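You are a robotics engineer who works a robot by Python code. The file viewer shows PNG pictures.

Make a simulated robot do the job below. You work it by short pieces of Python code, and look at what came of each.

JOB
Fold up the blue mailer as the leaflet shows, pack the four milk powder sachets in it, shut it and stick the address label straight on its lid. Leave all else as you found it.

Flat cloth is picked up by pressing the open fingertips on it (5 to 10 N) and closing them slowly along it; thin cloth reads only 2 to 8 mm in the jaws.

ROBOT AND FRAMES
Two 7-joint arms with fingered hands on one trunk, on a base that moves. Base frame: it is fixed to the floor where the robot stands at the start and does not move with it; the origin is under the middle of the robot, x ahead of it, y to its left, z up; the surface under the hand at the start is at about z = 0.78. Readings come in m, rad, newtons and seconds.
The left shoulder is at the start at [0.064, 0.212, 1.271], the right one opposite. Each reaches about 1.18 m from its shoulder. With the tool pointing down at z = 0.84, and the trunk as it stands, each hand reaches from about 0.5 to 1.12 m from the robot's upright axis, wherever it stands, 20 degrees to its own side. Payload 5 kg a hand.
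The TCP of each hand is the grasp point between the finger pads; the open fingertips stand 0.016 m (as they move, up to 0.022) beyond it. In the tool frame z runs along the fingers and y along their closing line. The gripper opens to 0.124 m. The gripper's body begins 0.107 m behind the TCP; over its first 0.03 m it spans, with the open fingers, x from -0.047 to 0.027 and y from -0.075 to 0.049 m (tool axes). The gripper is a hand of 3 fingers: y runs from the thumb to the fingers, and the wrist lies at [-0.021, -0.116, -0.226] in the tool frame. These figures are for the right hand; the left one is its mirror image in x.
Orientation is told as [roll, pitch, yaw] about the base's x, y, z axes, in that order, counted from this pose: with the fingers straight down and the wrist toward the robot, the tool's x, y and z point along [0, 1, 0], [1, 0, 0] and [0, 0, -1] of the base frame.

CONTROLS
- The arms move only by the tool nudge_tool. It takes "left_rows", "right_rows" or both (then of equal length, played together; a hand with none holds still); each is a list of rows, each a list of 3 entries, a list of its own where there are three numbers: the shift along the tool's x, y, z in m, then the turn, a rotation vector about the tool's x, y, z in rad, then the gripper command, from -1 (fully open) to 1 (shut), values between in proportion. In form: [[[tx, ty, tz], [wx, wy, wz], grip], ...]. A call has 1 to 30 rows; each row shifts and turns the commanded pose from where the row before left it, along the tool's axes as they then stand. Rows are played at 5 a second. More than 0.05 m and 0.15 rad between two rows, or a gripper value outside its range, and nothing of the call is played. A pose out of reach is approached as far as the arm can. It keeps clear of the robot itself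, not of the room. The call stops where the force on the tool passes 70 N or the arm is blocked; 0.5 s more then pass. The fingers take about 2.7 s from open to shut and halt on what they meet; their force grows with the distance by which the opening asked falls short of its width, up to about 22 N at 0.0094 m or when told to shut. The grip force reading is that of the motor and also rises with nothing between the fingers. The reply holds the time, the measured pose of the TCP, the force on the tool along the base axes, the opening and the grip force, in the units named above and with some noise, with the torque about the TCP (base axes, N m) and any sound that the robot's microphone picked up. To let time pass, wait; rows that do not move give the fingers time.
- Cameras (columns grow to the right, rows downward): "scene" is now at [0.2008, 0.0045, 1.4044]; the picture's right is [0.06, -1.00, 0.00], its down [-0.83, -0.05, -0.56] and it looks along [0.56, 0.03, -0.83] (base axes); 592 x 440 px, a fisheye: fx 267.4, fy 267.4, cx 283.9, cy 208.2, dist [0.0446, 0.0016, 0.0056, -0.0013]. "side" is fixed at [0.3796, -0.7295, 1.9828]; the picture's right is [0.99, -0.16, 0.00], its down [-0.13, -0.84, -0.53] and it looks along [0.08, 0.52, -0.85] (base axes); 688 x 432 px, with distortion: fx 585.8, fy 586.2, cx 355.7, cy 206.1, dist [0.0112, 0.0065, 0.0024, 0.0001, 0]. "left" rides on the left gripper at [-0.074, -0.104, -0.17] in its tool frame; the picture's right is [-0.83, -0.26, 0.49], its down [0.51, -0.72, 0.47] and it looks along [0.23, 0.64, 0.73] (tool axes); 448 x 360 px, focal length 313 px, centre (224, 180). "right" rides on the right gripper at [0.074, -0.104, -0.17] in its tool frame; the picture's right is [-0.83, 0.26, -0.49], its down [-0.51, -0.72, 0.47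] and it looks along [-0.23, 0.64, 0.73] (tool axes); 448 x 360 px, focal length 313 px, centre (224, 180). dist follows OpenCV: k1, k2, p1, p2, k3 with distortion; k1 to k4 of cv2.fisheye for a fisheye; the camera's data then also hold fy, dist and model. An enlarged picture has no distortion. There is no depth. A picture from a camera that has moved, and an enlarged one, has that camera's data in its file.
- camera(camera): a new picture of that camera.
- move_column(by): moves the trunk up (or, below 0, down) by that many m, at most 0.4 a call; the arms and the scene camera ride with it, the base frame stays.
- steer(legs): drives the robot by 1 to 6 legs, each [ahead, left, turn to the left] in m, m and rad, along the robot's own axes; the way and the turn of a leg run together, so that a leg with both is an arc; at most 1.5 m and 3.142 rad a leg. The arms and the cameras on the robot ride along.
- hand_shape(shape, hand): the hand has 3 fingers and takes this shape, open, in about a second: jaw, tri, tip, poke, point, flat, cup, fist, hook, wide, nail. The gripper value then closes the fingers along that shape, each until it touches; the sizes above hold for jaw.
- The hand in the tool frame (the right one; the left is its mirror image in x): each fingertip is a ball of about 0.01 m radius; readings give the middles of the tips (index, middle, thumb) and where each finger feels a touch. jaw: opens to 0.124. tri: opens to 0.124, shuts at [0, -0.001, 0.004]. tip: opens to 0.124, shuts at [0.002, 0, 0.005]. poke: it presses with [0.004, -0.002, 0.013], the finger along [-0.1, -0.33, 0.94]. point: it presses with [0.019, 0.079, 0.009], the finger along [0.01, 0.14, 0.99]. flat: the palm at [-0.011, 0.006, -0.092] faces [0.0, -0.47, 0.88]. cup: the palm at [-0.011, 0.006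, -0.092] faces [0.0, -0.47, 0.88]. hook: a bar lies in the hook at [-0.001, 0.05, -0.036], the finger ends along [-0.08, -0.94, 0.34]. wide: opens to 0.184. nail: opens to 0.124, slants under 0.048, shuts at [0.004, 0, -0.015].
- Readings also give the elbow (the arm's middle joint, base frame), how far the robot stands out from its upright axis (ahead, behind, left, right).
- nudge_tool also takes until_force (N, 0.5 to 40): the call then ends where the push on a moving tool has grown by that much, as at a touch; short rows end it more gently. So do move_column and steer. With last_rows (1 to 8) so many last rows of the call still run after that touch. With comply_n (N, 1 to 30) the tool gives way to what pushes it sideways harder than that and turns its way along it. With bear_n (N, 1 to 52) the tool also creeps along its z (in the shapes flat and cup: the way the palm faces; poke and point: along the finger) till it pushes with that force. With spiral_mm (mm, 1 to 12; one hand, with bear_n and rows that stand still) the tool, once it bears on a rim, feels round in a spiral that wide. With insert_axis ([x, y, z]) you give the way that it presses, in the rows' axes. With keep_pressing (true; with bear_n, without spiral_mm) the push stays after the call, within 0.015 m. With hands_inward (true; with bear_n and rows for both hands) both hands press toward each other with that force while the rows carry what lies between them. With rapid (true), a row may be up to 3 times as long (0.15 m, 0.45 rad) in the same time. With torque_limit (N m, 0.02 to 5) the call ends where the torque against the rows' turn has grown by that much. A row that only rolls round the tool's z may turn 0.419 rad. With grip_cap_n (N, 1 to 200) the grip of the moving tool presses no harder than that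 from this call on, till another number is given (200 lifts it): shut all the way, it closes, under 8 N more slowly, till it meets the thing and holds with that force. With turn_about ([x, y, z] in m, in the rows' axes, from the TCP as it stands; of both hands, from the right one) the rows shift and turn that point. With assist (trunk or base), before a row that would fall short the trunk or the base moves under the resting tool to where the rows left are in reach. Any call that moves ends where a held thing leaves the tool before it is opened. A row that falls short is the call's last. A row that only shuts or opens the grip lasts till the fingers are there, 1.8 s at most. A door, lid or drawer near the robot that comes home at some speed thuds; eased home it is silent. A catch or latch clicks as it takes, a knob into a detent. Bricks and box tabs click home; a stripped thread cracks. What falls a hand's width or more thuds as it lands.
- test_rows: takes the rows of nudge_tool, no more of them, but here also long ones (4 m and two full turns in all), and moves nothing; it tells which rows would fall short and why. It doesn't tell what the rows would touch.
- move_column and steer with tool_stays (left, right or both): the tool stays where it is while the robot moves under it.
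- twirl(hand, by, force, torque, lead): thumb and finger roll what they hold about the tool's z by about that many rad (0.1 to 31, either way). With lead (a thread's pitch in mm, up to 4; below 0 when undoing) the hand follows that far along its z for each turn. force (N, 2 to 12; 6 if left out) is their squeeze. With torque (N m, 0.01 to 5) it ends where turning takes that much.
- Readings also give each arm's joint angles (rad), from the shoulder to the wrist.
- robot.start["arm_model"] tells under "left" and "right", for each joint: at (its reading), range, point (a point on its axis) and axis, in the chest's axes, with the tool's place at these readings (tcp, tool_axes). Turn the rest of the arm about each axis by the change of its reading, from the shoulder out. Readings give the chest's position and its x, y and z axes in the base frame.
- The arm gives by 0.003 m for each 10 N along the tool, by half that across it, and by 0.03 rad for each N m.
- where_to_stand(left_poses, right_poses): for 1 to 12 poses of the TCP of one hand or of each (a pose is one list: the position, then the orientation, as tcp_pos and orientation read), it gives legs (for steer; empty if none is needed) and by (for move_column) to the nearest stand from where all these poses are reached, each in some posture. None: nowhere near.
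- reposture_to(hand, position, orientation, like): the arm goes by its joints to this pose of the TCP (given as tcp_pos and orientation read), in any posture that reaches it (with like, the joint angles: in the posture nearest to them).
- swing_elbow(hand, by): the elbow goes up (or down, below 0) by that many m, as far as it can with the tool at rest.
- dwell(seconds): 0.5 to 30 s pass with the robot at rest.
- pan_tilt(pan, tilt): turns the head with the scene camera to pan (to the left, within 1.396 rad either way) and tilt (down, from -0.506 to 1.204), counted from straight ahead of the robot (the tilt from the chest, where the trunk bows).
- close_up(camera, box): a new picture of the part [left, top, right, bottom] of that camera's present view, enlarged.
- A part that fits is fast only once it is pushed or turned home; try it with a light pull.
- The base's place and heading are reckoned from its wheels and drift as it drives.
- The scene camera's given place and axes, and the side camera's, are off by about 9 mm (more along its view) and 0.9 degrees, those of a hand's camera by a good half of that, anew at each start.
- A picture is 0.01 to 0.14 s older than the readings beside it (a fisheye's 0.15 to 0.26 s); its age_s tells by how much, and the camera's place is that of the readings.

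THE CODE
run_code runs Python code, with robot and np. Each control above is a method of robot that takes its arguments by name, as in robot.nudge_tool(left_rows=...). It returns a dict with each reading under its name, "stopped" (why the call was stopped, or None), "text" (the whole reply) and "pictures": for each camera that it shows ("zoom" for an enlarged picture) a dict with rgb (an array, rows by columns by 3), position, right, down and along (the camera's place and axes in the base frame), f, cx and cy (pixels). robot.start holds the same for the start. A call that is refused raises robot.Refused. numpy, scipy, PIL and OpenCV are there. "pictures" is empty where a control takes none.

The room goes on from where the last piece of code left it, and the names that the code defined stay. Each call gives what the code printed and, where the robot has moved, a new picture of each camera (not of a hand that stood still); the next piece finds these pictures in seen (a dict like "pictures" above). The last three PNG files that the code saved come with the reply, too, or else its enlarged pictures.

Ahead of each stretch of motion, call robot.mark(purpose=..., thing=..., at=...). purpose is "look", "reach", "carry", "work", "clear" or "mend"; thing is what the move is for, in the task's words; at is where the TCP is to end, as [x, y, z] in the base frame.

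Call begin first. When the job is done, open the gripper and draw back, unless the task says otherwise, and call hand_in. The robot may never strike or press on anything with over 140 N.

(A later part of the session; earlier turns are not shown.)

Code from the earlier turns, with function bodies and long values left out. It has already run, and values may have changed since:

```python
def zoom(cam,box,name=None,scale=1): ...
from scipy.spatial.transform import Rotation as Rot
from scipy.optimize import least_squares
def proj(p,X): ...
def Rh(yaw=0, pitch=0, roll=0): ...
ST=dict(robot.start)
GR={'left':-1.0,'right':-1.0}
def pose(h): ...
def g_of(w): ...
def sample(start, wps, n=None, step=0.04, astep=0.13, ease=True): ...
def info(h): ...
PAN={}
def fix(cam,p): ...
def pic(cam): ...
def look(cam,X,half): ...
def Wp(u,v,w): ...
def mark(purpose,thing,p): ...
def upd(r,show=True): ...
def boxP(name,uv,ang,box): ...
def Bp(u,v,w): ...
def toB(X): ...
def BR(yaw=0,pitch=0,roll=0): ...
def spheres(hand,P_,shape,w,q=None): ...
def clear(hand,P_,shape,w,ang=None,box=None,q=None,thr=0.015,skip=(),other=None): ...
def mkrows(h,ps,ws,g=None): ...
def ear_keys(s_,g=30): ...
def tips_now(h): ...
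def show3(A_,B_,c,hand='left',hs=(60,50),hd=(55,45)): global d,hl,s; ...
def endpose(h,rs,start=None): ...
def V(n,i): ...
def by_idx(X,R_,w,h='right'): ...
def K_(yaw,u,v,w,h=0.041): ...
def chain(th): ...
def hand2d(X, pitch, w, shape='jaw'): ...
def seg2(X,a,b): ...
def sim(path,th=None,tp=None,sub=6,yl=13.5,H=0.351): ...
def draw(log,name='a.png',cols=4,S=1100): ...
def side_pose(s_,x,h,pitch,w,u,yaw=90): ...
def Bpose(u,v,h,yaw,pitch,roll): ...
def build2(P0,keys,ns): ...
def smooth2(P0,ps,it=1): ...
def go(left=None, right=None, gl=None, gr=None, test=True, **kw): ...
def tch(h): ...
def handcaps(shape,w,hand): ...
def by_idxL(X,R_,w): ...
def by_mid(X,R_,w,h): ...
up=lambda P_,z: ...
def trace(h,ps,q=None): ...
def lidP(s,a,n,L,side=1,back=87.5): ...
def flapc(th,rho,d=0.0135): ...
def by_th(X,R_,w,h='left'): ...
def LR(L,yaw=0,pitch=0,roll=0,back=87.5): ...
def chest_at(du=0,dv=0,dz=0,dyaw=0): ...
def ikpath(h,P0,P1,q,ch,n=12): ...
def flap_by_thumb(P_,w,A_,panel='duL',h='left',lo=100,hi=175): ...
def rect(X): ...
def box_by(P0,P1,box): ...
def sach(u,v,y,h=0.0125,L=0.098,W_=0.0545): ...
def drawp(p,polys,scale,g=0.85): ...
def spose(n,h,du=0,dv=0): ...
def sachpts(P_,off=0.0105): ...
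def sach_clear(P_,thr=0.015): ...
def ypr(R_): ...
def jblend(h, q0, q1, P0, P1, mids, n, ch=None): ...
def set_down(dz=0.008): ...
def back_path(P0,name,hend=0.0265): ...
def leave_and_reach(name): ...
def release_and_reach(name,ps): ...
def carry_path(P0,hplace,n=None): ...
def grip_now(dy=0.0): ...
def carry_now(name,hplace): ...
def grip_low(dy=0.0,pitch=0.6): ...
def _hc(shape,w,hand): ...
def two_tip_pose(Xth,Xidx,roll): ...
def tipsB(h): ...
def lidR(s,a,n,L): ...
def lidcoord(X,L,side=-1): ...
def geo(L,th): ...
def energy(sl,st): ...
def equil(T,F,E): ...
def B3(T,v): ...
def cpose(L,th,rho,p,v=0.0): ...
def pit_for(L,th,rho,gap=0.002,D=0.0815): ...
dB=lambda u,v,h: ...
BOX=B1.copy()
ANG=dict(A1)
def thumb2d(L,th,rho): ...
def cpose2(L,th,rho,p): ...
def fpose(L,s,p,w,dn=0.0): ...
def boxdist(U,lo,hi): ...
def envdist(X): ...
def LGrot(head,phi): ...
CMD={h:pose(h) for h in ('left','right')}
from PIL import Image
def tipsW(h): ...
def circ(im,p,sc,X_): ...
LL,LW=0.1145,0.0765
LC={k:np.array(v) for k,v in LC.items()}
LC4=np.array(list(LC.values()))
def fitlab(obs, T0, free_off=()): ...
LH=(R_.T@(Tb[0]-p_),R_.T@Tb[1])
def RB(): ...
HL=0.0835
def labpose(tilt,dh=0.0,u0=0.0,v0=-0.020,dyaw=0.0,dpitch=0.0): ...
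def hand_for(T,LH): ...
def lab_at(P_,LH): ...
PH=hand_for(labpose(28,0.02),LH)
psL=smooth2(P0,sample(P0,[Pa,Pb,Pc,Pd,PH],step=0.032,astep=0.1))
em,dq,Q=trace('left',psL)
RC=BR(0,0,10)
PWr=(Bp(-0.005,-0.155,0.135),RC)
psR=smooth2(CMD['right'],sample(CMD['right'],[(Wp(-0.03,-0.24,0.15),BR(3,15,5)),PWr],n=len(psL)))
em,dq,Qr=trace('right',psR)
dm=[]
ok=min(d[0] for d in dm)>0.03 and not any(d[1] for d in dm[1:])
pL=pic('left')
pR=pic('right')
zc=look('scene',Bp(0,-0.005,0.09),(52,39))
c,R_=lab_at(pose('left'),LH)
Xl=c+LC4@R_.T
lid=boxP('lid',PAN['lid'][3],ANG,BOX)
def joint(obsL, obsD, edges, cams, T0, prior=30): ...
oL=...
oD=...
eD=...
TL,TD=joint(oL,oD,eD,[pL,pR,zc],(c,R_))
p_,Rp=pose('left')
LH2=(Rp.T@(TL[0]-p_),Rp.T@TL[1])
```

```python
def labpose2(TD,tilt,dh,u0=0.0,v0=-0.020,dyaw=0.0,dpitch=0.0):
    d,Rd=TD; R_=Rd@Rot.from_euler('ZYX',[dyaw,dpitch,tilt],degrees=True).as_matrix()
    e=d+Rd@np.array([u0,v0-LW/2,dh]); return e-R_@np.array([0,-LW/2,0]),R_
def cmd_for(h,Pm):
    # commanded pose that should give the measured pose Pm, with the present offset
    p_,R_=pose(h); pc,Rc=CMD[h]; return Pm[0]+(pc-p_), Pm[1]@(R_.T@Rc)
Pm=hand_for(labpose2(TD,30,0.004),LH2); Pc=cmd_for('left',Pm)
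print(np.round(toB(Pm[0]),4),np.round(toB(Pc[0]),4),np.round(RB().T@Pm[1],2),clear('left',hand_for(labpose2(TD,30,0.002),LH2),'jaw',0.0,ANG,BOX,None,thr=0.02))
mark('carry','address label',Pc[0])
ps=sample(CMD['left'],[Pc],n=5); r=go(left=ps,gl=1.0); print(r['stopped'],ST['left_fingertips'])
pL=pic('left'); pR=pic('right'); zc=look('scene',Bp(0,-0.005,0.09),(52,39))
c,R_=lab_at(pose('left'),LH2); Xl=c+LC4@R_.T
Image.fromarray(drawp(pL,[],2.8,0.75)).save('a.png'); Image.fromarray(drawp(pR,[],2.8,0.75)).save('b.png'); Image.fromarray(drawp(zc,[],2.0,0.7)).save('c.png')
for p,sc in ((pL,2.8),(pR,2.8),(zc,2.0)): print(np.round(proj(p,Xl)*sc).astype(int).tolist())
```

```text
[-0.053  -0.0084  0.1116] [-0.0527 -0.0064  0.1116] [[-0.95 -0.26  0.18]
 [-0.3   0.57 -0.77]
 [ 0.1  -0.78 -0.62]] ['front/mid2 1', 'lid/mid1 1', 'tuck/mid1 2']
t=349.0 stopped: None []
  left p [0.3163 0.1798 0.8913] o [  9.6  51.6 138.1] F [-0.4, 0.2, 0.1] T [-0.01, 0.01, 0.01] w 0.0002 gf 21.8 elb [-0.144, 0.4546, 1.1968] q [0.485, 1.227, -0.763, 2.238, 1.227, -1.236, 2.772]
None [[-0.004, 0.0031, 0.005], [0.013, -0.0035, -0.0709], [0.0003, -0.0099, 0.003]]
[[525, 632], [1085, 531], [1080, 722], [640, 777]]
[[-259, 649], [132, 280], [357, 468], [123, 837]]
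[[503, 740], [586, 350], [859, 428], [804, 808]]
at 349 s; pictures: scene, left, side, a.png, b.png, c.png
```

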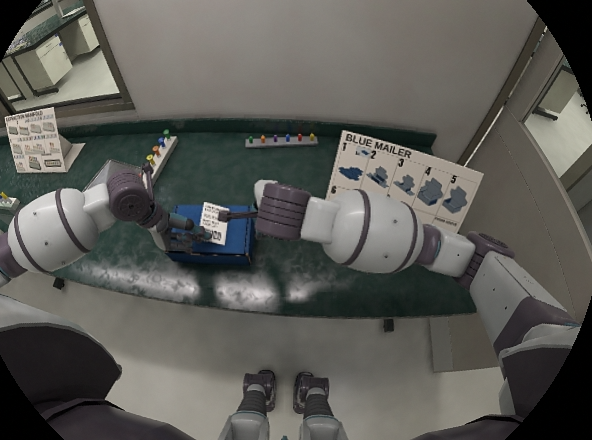

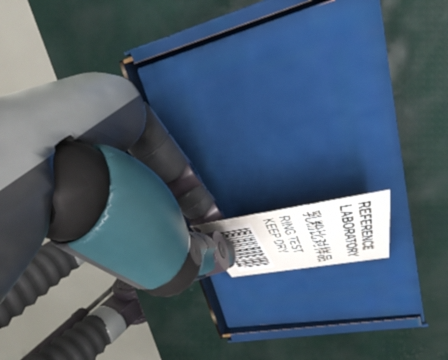

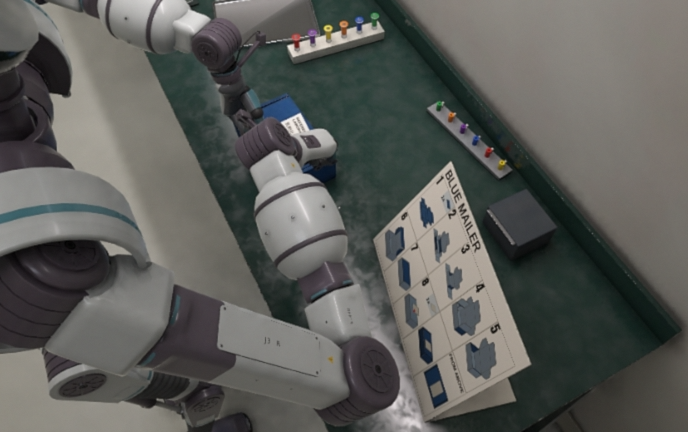

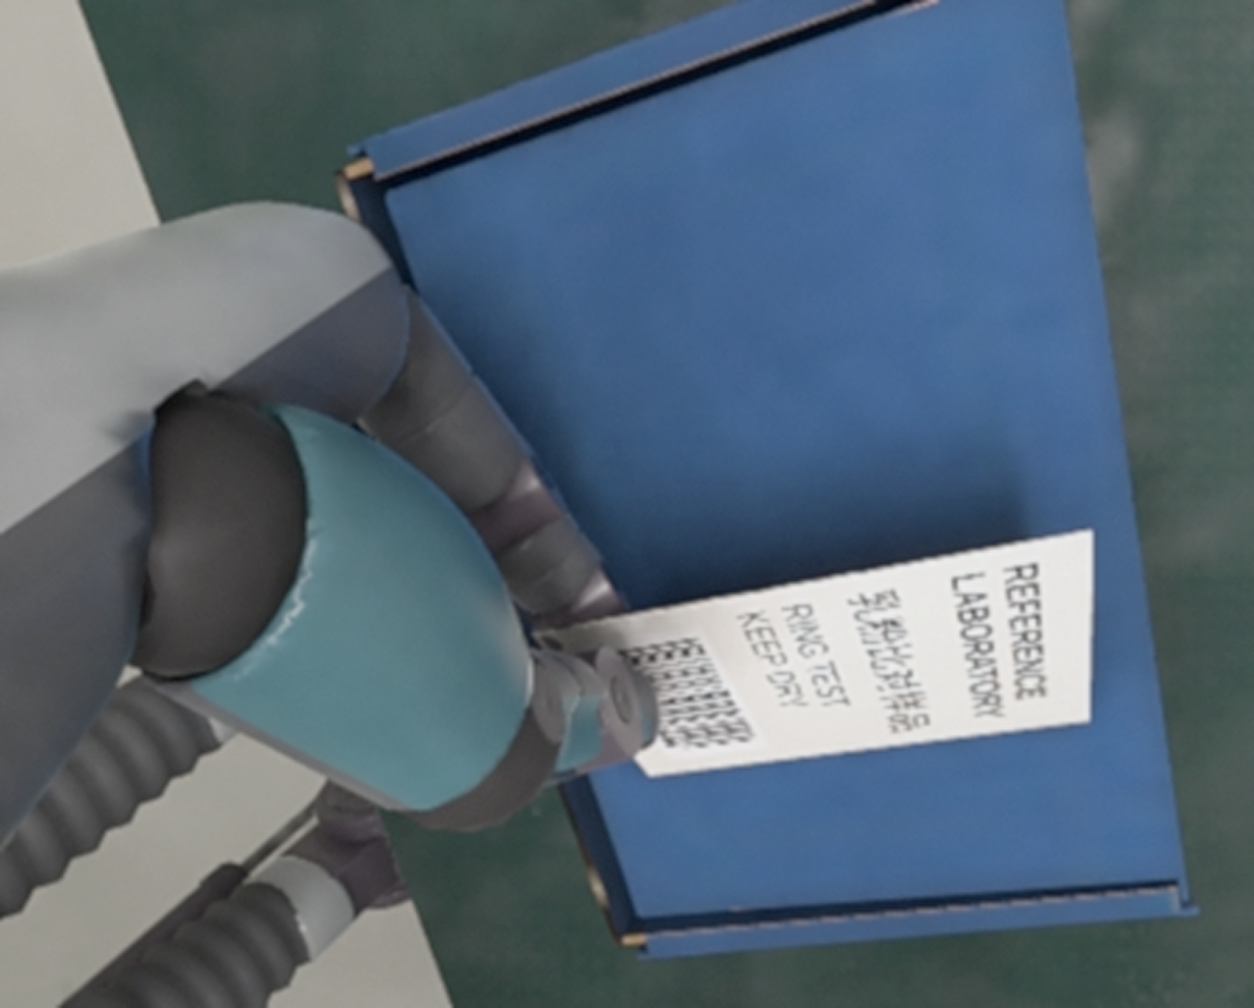

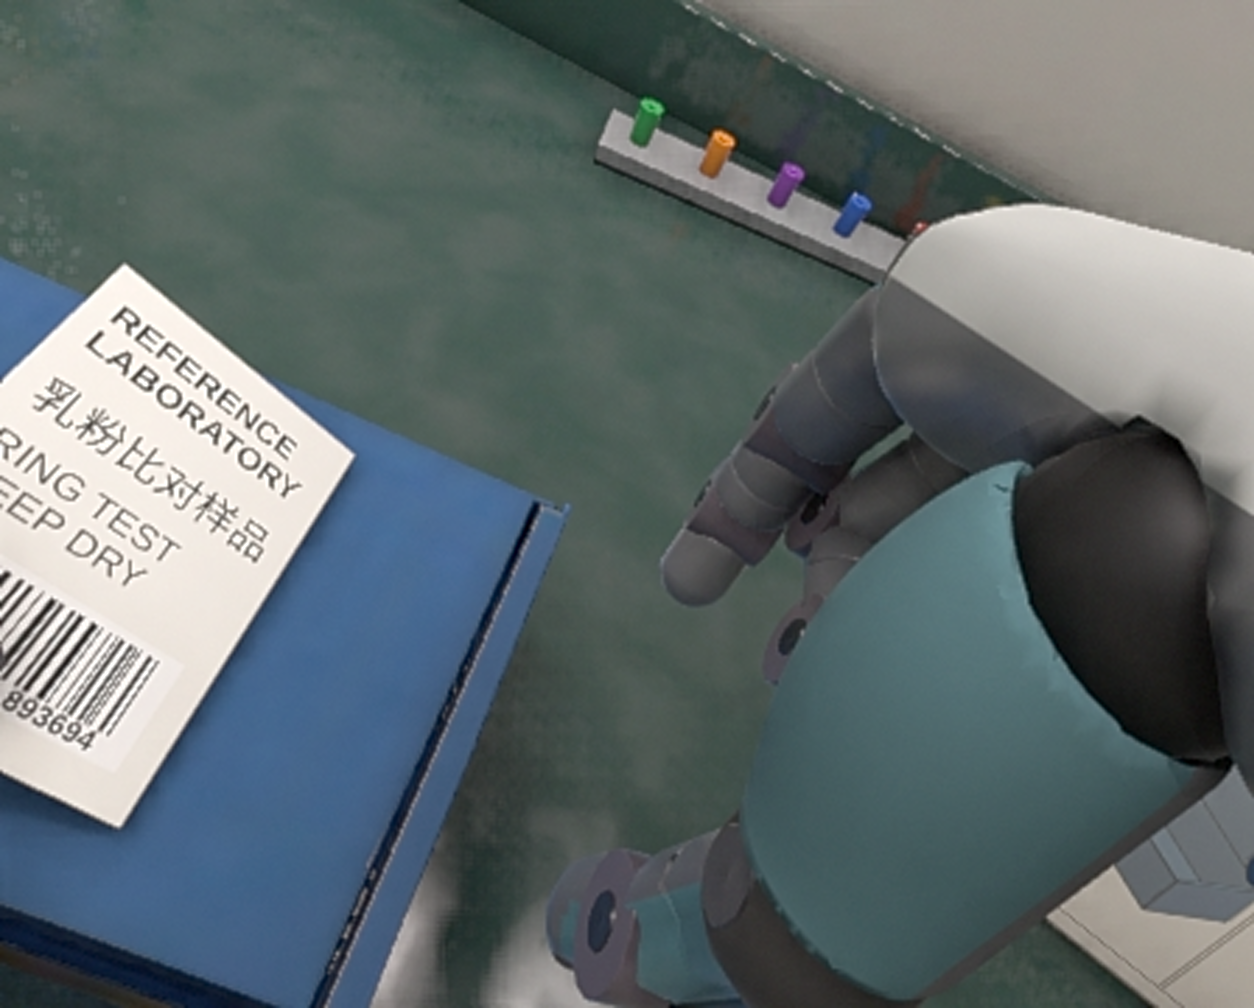

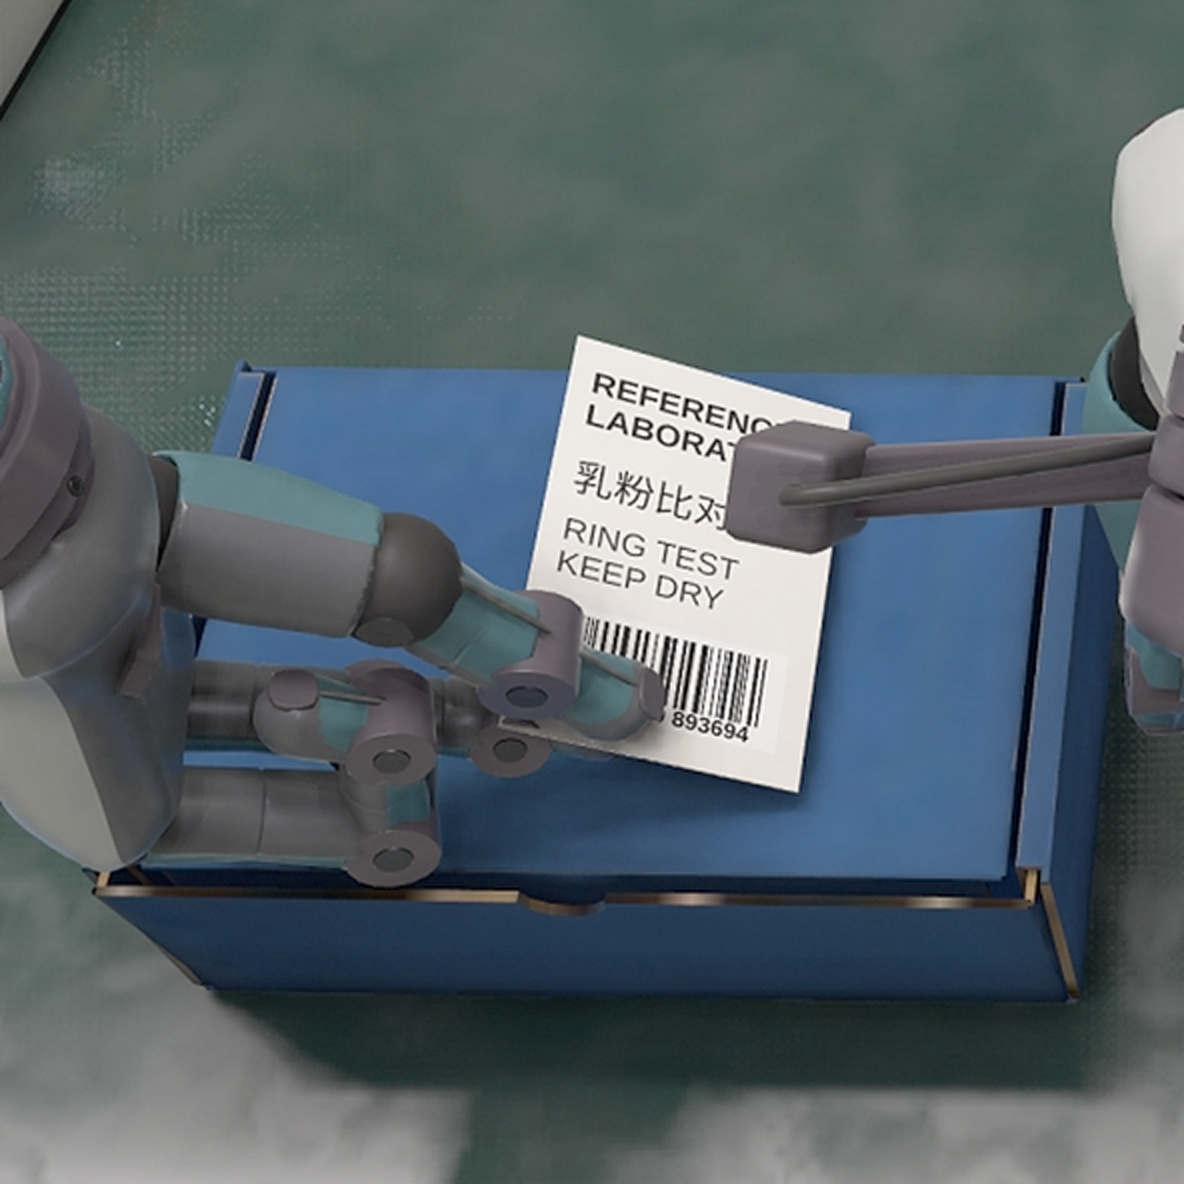

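```python
oL=[(pL,2.8,'NL',(541,632)),(pL,2.8,'FL',(1093,529)),(pL,2.8,'FR',(1089,720)),(pL,2.8,'NR',(650,777)),(pR,2.8,'FL',(125,263)),(pR,2.8,'FR',(355,456)),(pR,2.8,'NR',(120,828)),
    (zc,2.0,'FL',(578,335)),(zc,2.0,'FR',(851,412)),(zc,2.0,'NR',(799,793)),(zc,2.0,'NL',(497,725))]
oD=[(pL,2.8,'FL',(385,191)),(pL,2.8,'BR',(1178,882)),(pL,2.8,'FR',(635,917)),(pR,2.8,'BR',(531,501)),(zc,2.0,'BL',(276,367)),(zc,2.0,'BR',(1054,377)),(zc,2.0,'FR',(1008,876)),(zc,2.0,'FL',(139,868))]
eD=[(pL,2.8,('BL','BR'),(1064,0)),(pL,2.8,('BL','FL'),(905,9)),(pR,2.8,('FL','FR'),(0,903)),(pR,2.8,('FL','FR'),(285,1005)),(pR,2.8,('BL','BR'),(0,259)),(pR,2.8,('BR','FR'),(309,1005))]
TL,TD=joint(oL,oD,eD,[pL,pR,zc],(c,R_))
p_,Rp=pose('left'); LH3=(Rp.T@(TL[0]-p_),Rp.T@TL[1]); print(np.round(LH3[0],4),np.round(np.degrees(Rot.from_matrix(LH2[1].T@LH3[1]).as_rotvec()),1))
zr=fix('right',zoom('right',[0,140,150,310])); Image.fromarray(drawp(zr,[],2.6,0.6)).save('a.png')
zc2=look('scene',Bp(-0.045,0.0,0.095),(30,22)); Image.fromarray(drawp(zc2,[],2.0,0.55)).save('b.png')
```

```text
res [-6, -1, 4, 0, 1, 0, -1, -1, 0, 2, -1, 0, 0, -3, 0, 1, 1, 1, 2, -1, 2, 1, 1, 1, 0, -2, 2, 0, 2, -1, -2, 1, 1, -2, -2, 0, -3, -1, -1, 2, 1, -2, -1, 0]
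lid B [-0.0039  0.0001  0.0811] ypr [ 0.12 -1.62 -0.  ] half [0.0754 0.1107 0.    ]
label in lid [ 0.0021 -0.0232  0.0238] ypr [ 0.42  0.26 29.66]
[[-0.0553  0.0096  0.043 ]
 [ 0.0591  0.0104  0.0425]
 [ 0.0595 -0.0561  0.0047]
 [-0.055  -0.0569  0.0052]]
cams [[-2.8  0.3  2.3 -0.6  0.9  2.2]
 [-5.  -1.4 -3.4  0.6  0.5 -0.7]
 [ 1.   3.  -3.   0.  -1.4  0.9]]
[-0.0432 -0.018   0.0245] [-0.1  0.1  0.2]
at 349 s; pictures: a.png, b.png
```

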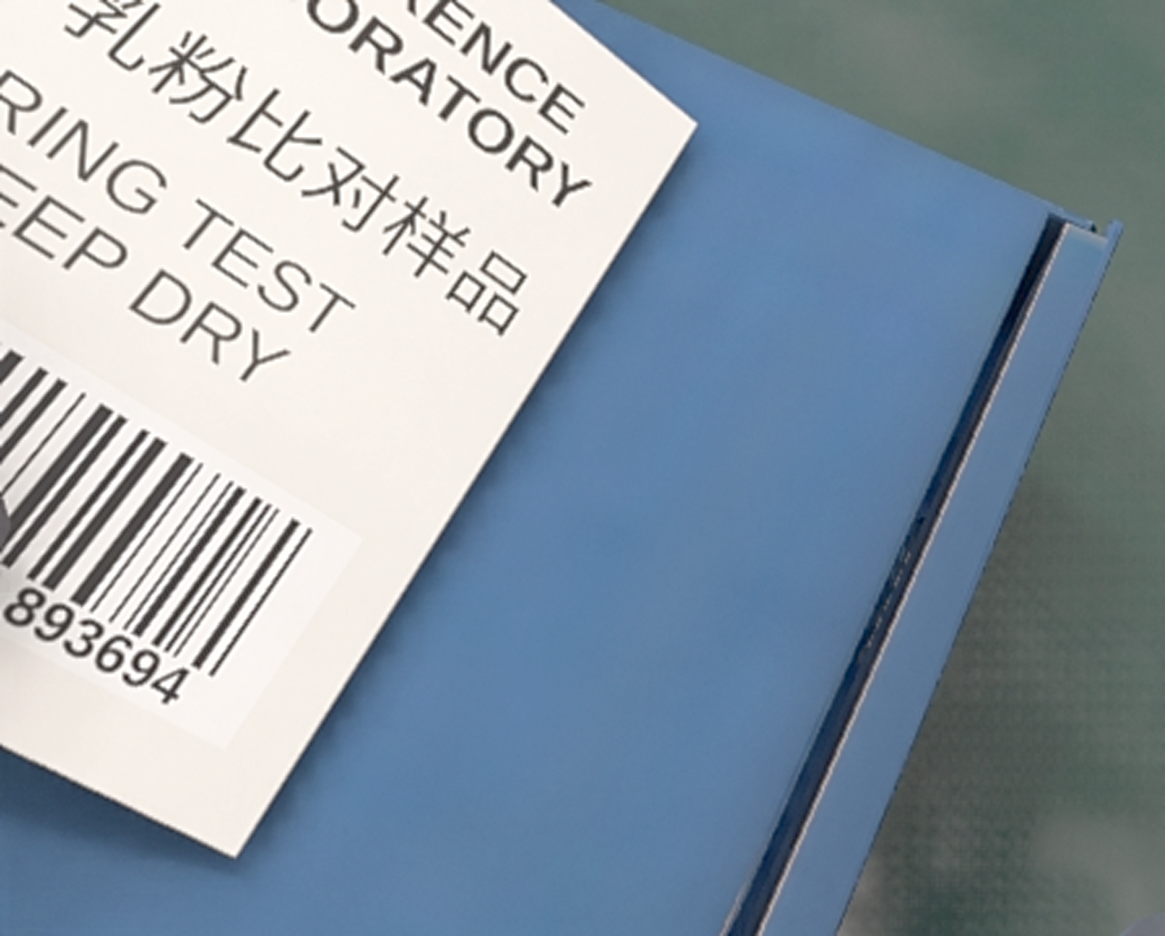

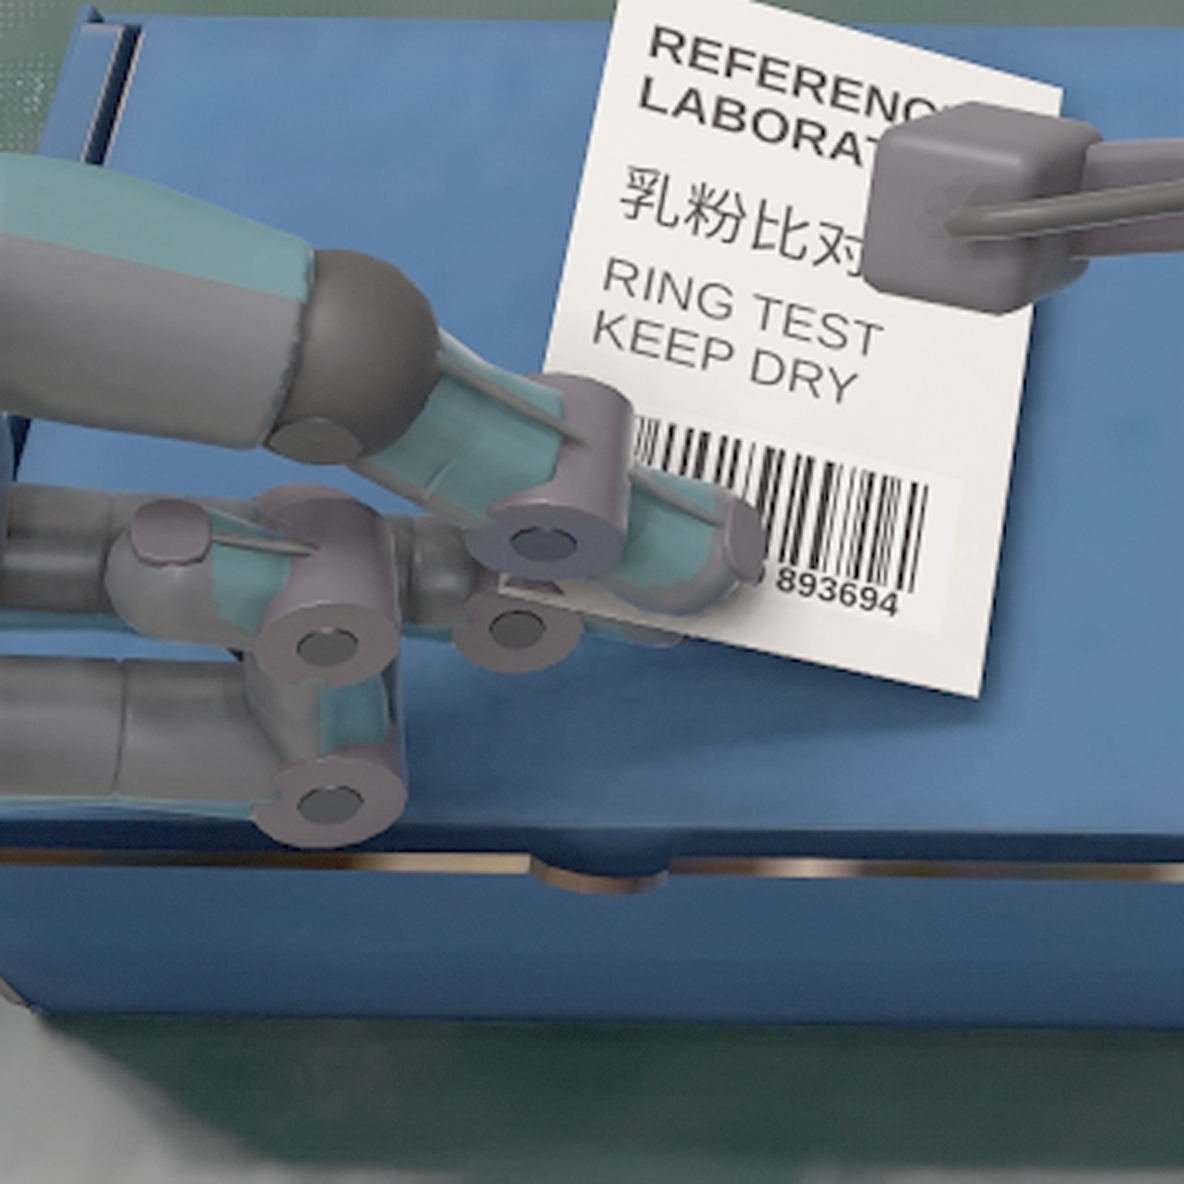

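```python
Pm=hand_for(labpose2(TD,30,0.0),LH3); Pc=cmd_for('left',Pm); print(np.round(toB(Pc[0])-toB(CMD['left'][0]),4))
d,Rd=TD; RC=Rd@Rh(0,0,10); tipc=np.array([0,-0.0012,0.0048])
def rpose(u,v,h,R_=None):
    R_=RC if R_ is None else R_
    return d+Rd@np.array([u,v,h])-R_@tipc,R_
PR1=cmd_for('right',rpose(0.002,-0.054,0.026))
psR=smooth2(CMD['right'],sample(CMD['right'],[(PR1[0]+dB(0,-0.025,0.015),PR1[1]),PR1],step=0.02))
psL=sample(CMD['left'],[Pc],n=len(psR))
em,dq,Qr=trace('right',psR); print(len(psR),em,dq,clear('right',psR[-1],'jaw',0.065,ANG,BOX,Qr[-1],thr=0.012,other=spheres('left',Pm,'jaw',0,ST['left_joint angles'])))
mark('carry','address label',Pc[0])
r=go(left=psL,right=psR,gl=1.0); print(r['stopped'],ST['left_fingertips'],ST['left_touch'],ST['right_touch'])
print(np.round((tipsW('right')-d)@Rd,4))
pL=pic('left'); pR=pic('right'); zc=look('scene',Bp(0,-0.005,0.09),(52,39))
c,R_=lab_at(pose('left'),LH3); Xl=c+LC4@R_.T
Image.fromarray(drawp(pL,[],2.8,0.75)).save('a.png'); Image.fromarray(circ(drawp(pR,[],2.8,0.75),pR,2.8,tipsW('right'))).save('b.png'); Image.fromarray(drawp(zc,[],2.0,0.7)).save('c.png')
for p,sc in ((pL,2.8),(pR,2.8),(zc,2.0)): print(np.round(proj(p,Xl)*sc).astype(int).tolist())
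```

```text
[-0.0018 -0.0016 -0.0049]
7 0.00012062426929655312 0.03758422153530977 ['lid/mid0 8', 'OTHER/th0 14']
t=350.8 stopped: None []
  left p [0.3134 0.1763 0.8872] o [  9.3  51.1 137.3] F [0.1, 0.4, 0.4] T [0.0, 0.01, -0.01] w 0.0002 gf 21.3 elb [-0.1432, 0.4525, 1.1926] q [0.485, 1.222, -0.77, 2.239, 1.211, -1.244, 2.773]
  right p [0.3834 0.1562 0.892 ] o [ 9.9 -1.8 22.8] F [-0.9, -0.7, -0.4] T [0.0, 0.0, 0.01] w 0.0653 gf 0.0 elb [0.4222, -0.363, 1.0226] q [0.932, 0.274, -1.384, 2.021, 0.145, -1.6, 1.489]
Traceback (most recent call last):
  File "code256", line 11, in <module>
    r=go(left=psL,right=psR,gl=1.0); print(r['stopped'],ST['left_fingertips'],ST['left_touch'],ST['right_touch'])
                                                                                               ~~^^^^^^^^^^^^^^^
KeyError: 'right_touch'
at 351 s; pictures: scene, right, left, side
```

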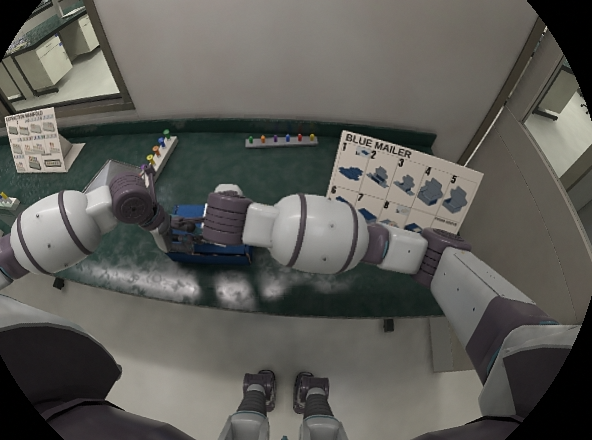

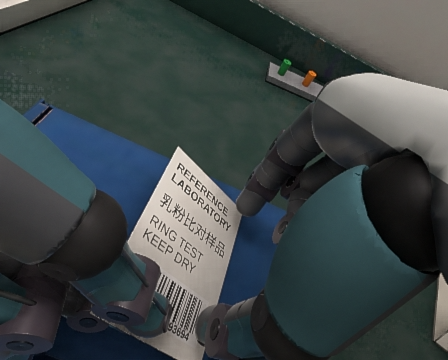

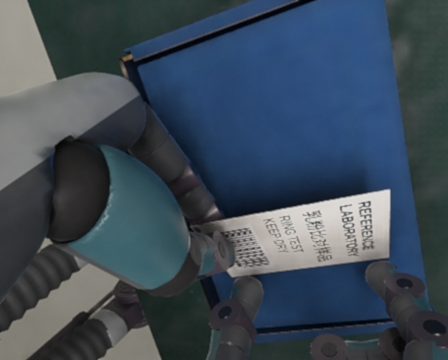

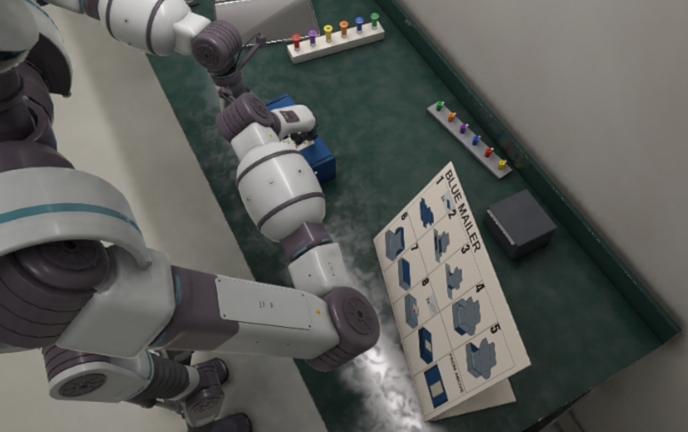

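```python
print(np.round((tipsW('right')-d)@Rd,4), ST['left_fingertips'])
pL=pic('left'); pR=pic('right')
c,R_=lab_at(pose('left'),LH3); Xl=c+LC4@R_.T; print(np.round((Xl-d)@Rd,4))
zl=fix('left',zoom('left',[185,175,425,355])); zr=fix('right',zoom('right',[80,130,340,360]))
Image.fromarray(circ(drawp(zl,[Xl],2.6,0.7),zl,2.6,tipsW('right'))).save('a.png'); Image.fromarray(circ(drawp(zr,[Xl],2.6,0.6),zr,2.6,tipsW('right'))).save('b.png')
```

```text
[[ 0.0468 -0.0542  0.025 ]
 [ 0.0006 -0.0781  0.0832]
 [-0.0396 -0.0544  0.0251]] [[-0.004, 0.0031, 0.005], [0.013, -0.0035, -0.0709], [0.0003, -0.0099, 0.003]]
[[-0.0593  0.0074  0.0392]
 [ 0.0552  0.0072  0.0386]
 [ 0.0548 -0.0589  0.0001]
 [-0.0597 -0.0587  0.0007]]
at 351 s; pictures: a.png, b.png
```

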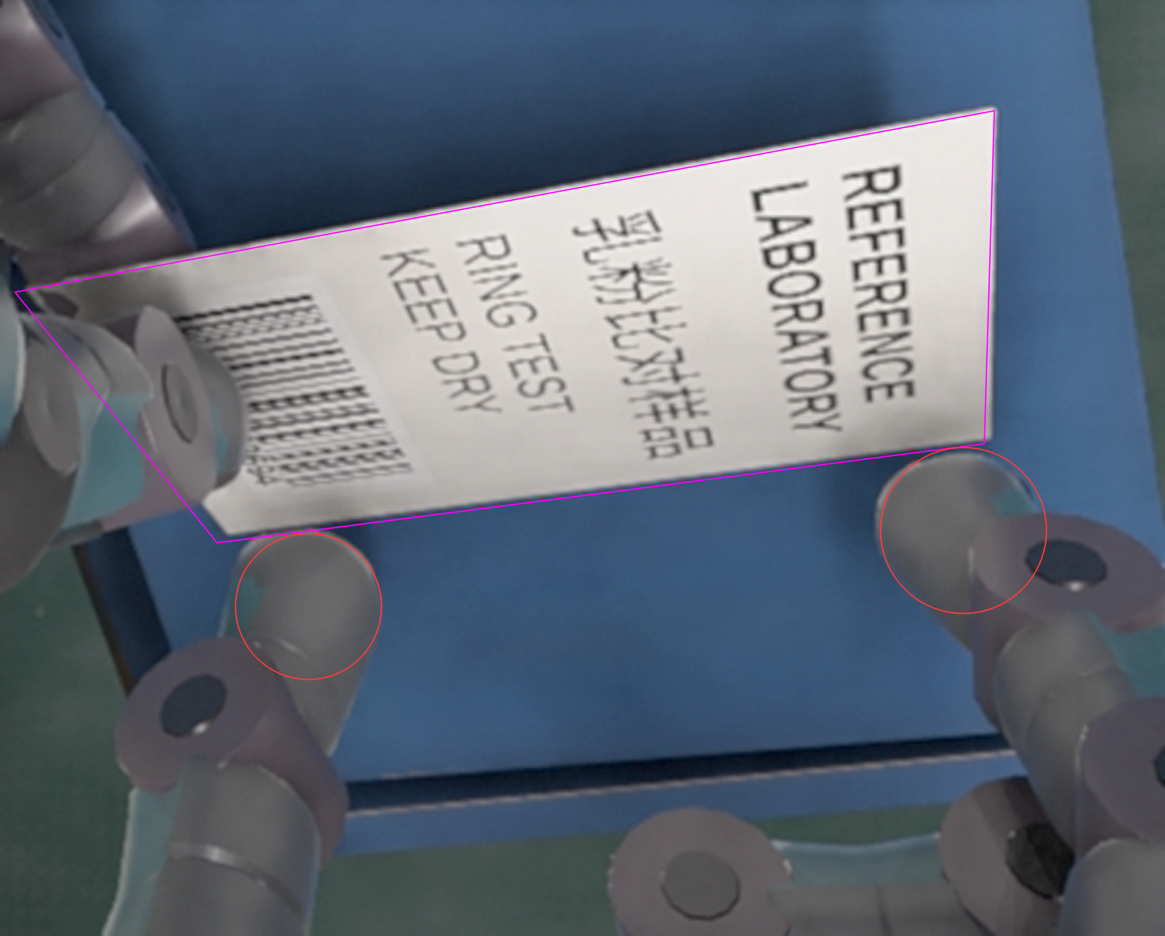

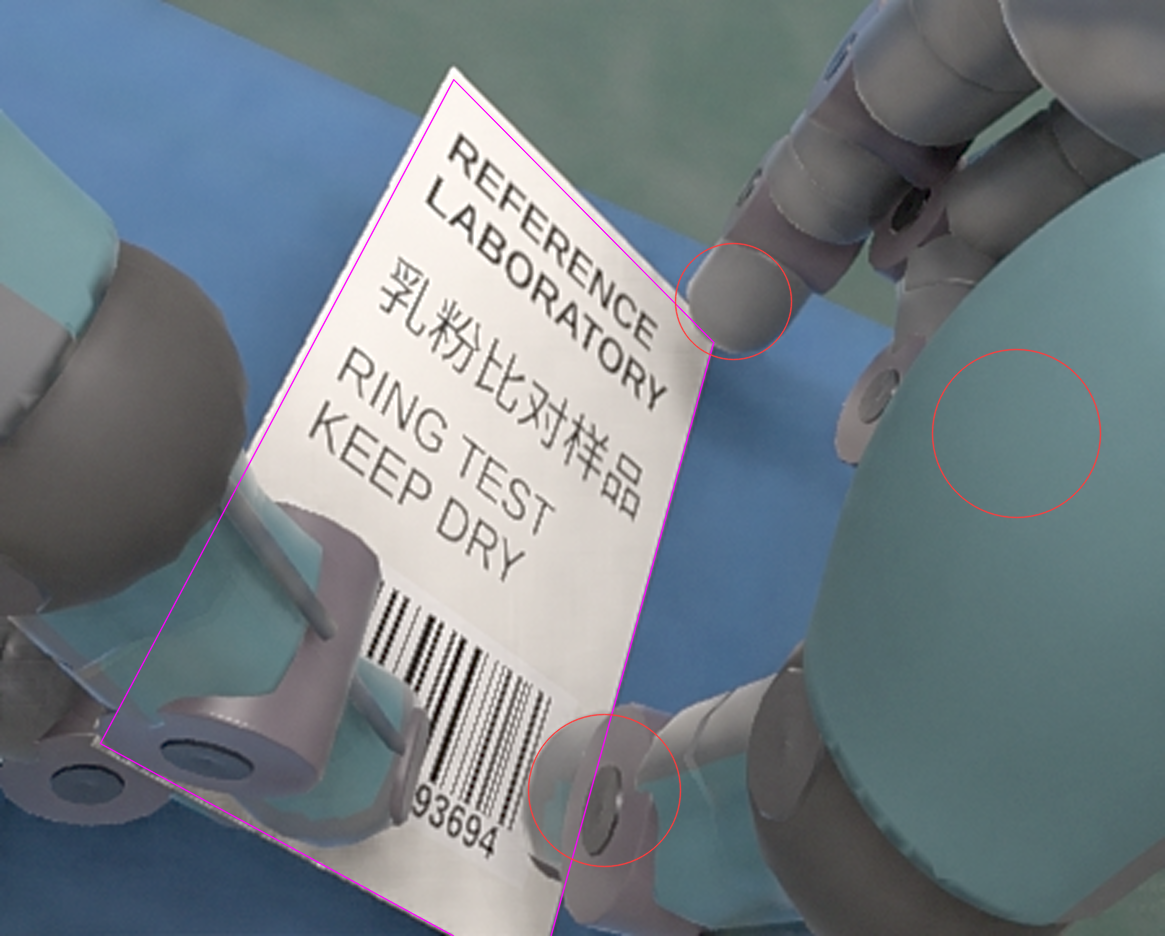

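```python
P_=CMD['right']; P1=(P_[0]+Rd@np.array([-0.003,0.0,-0.003]),P_[1])
mark('work','address label',rpose(-0.001,-0.0525,0.015)[0])
r=go(right=[P1]*7,bear_n=3,keep_pressing=True); print(r['text'][:200]); print({k:v for k,v in r.items() if 'mean' in k or 'touch' in k or 'press' in k})
print(np.round((tipsW('right')-d)@Rd,4), ST['left_fingertips']); info('left')
c,R_=lab_at(pose('left'),LH3); Xl=c+LC4@R_.T; print(np.round((Xl-d)@Rd,4))
zl=fix('left',zoom('left',[185,175,425,355])); zr=fix('right',zoom('right',[80,130,340,360]))
Image.fromarray(circ(drawp(zl,[Xl],2.6,0.7),zl,2.6,tipsW('right'))).save('a.png'); Image.fromarray(circ(drawp(zr,[Xl],2.6,0.6),zr,2.6,tipsW('right'))).save('b.png')
```

```text
t=352.3 stopped: None []
  right p [0.3805 0.1567 0.8844] o [10.  -1.7 22.9] F [0.9, -0.5, 4.2] T [-0.09, 0.2, 0.04] w 0.0652 gf 0.1 elb [0.4157, -0.3639, 1.0224] q [0.92, 0.274, -1.391, 2.012, 0.133, -1.587, 1.492]
CMD re-synced
clock: 352.3
left_tcp_pos: [0.3133, 0.1763, 0.8872]
left_orientation: [0.16, 0.892, 2.397]
left_ft_force: [-0.1, 1.3, -0.7]
left_mean force: [-0.12, 0.11, -0.06]
left_wrist_torque: [0.0, 0.01, 0.01]
l
{'left_mean force': [-0.12, 0.11, -0.06], 'left_touch': [[-0.0018, -0.0012, 0.0043], None, [-0.0024, -0.0014, 0.0036]], 'right_mean force': [-0.2, -0.05, 0.42], 'right_still pressing with': 3, 'right_touch': [None, None, [0.0048, -0.05, 0.0163]]}
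[[ 0.0441 -0.0525  0.0174]
 [-0.002  -0.0765  0.0757]
 [-0.0423 -0.0529  0.0177]] [[-0.004, 0.0031, 0.005], [0.013, -0.0035, -0.0709], [0.0002, -0.0089, 0.0036]]
  left p [0.3133 0.1763 0.8872] o [  9.2  51.1 137.3] F [-0.1, 1.3, -0.7] T [0.0, 0.01, 0.01] w 0.0002 gf 21.9 elb [-0.1432, 0.4525, 1.1926] q [0.483, 1.222, -0.77, 2.239, 1.211, -1.244, 2.773]
[[-0.0595  0.0075  0.0392]
 [ 0.055   0.0074  0.0387]
 [ 0.0548 -0.0587  0.0002]
 [-0.0597 -0.0586  0.0007]]
at 352 s; pictures: scene, right, side, a.png, b.png
```

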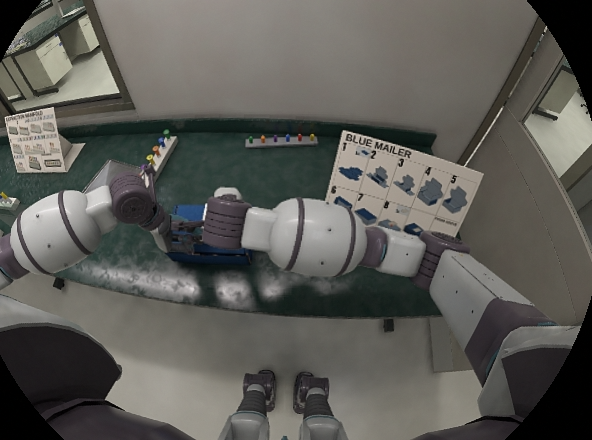

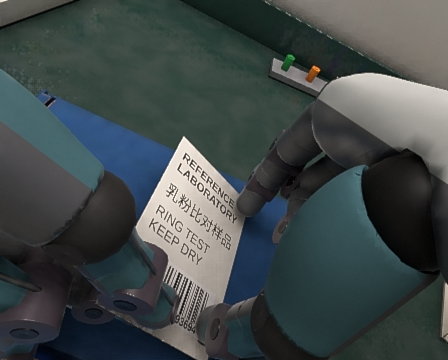

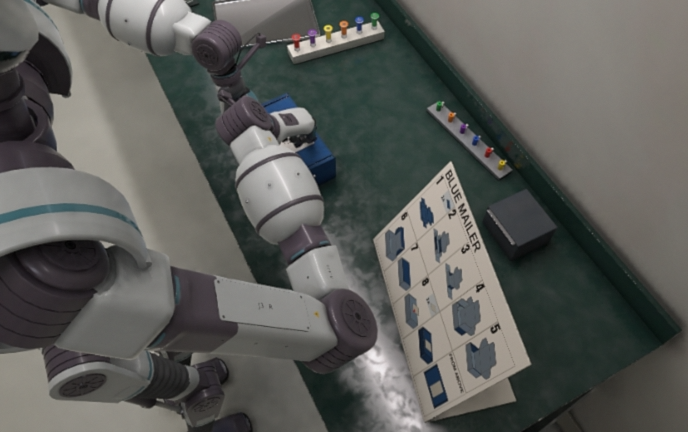

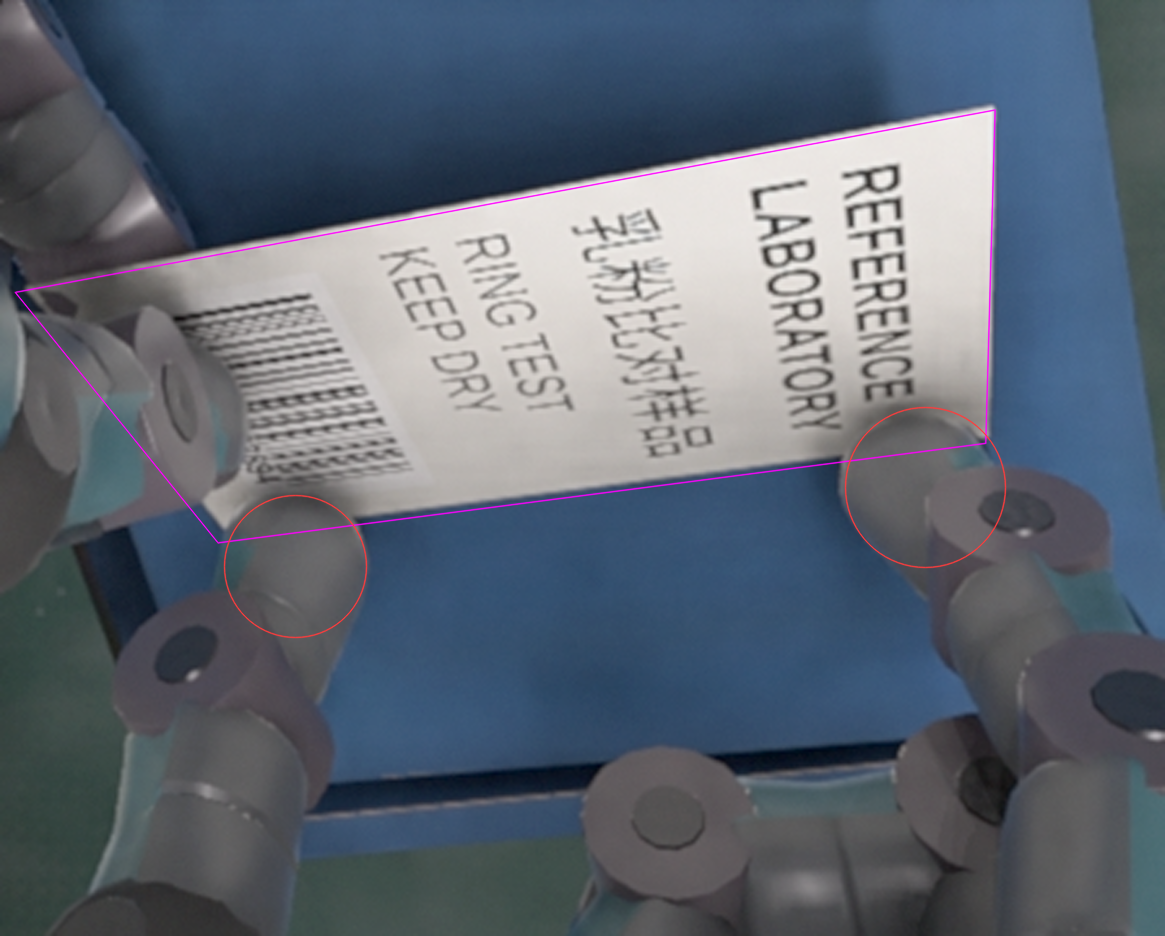

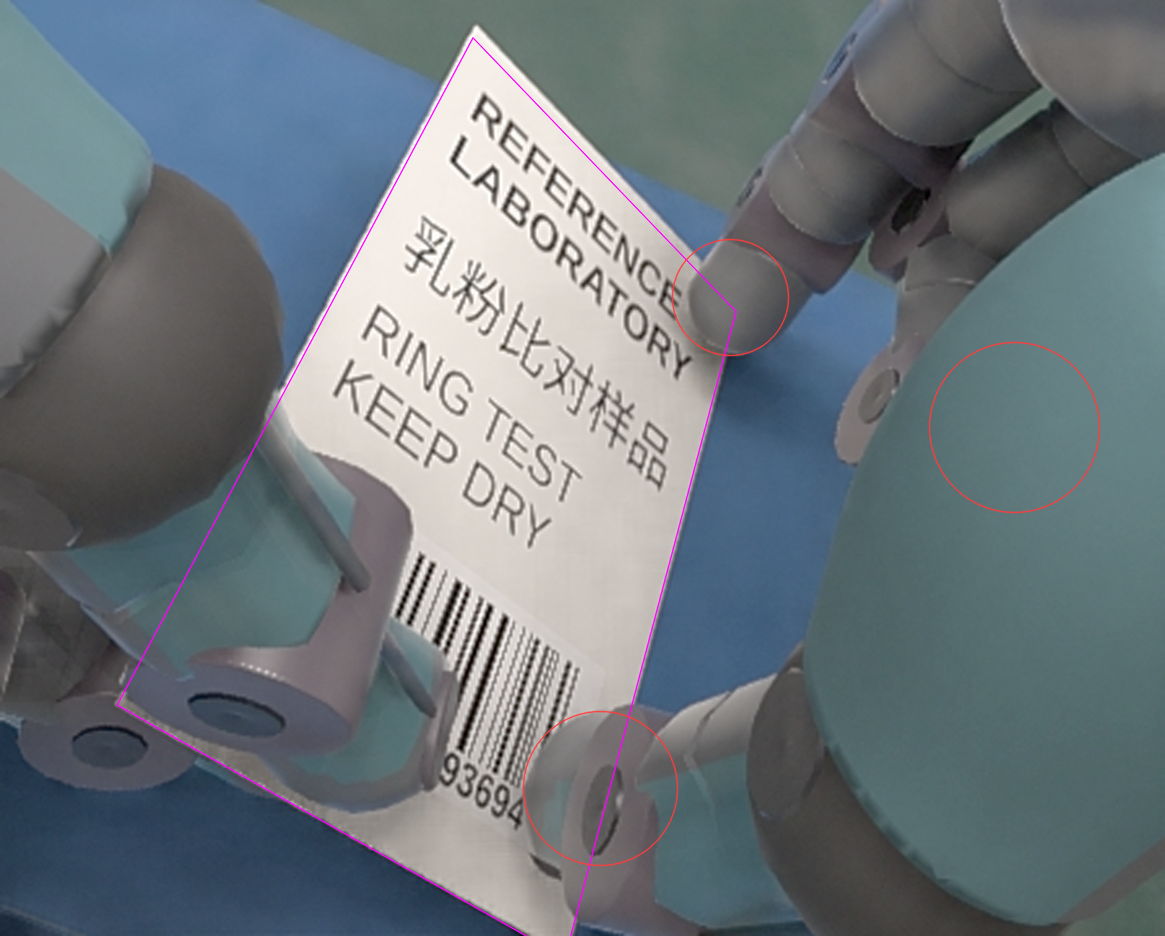

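```python
P_=CMD['right']; Rt=Rd@Rot.from_euler('y',1.7,degrees=True).as_matrix()@Rd.T
P1=(P_[0],Rt@P_[1])
r=go(right=build2(P_,[P1],[2])+[P1]*3,bear_n=4,keep_pressing=True); print({k:v for k,v in r.items() if 'mean' in k or 'touch' in k or 'press' in k})
print(np.round((tipsW('right')-d)@Rd,4), ST['left_fingertips']); info('left')
c,R_=lab_at(pose('left'),LH3); Xl=c+LC4@R_.T
zl=fix('left',zoom('left',[185,175,425,355]))
Image.fromarray(circ(drawp(zl,[Xl],2.6,0.7),zl,2.6,tipsW('right'))).save('a.png')
```

```text
t=353.8 stopped: None []
  right p [0.3805 0.1565 0.8841] o [10.2 -0.5 22.9] F [-0.1, -0.2, 3.9] T [0.08, -0.14, -0.06] w 0.0669 gf 0.1 elb [0.4137, -0.3649, 1.0174] q [0.918, 0.272, -1.379, 2.007, 0.154, -1.588, 1.485]
CMD re-synced
{'left_mean force': [0.01, 0.24, -0.27], 'left_touch': [[-0.0021, -0.0008, 0.0042], None, [-0.0017, -0.002, 0.0041]], 'right_mean force': [0.28, -1.77, 3.38], 'right_still pressing with': 4, 'right_touch': [[0.0042, 0.0471, 0.0156], None, [0.0058, -0.0495, 0.0152]]}
[[ 0.0445 -0.0531  0.0162]
 [-0.001  -0.0769  0.0754]
 [-0.0425 -0.053   0.0183]] [[-0.004, 0.0031, 0.005], [0.013, -0.0035, -0.0709], [0.0002, -0.0089, 0.0036]]
  left p [0.3131 0.1761 0.8872] o [  9.2  51.1 137.5] F [-0.5, 0.3, -0.9] T [-0.04, 0.04, 0.01] w 0.0002 gf 22.0 elb [-0.1432, 0.4525, 1.1926] q [0.483, 1.222, -0.77, 2.239, 1.211, -1.244, 2.773]
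at 354 s; pictures: scene, side, a.png
```

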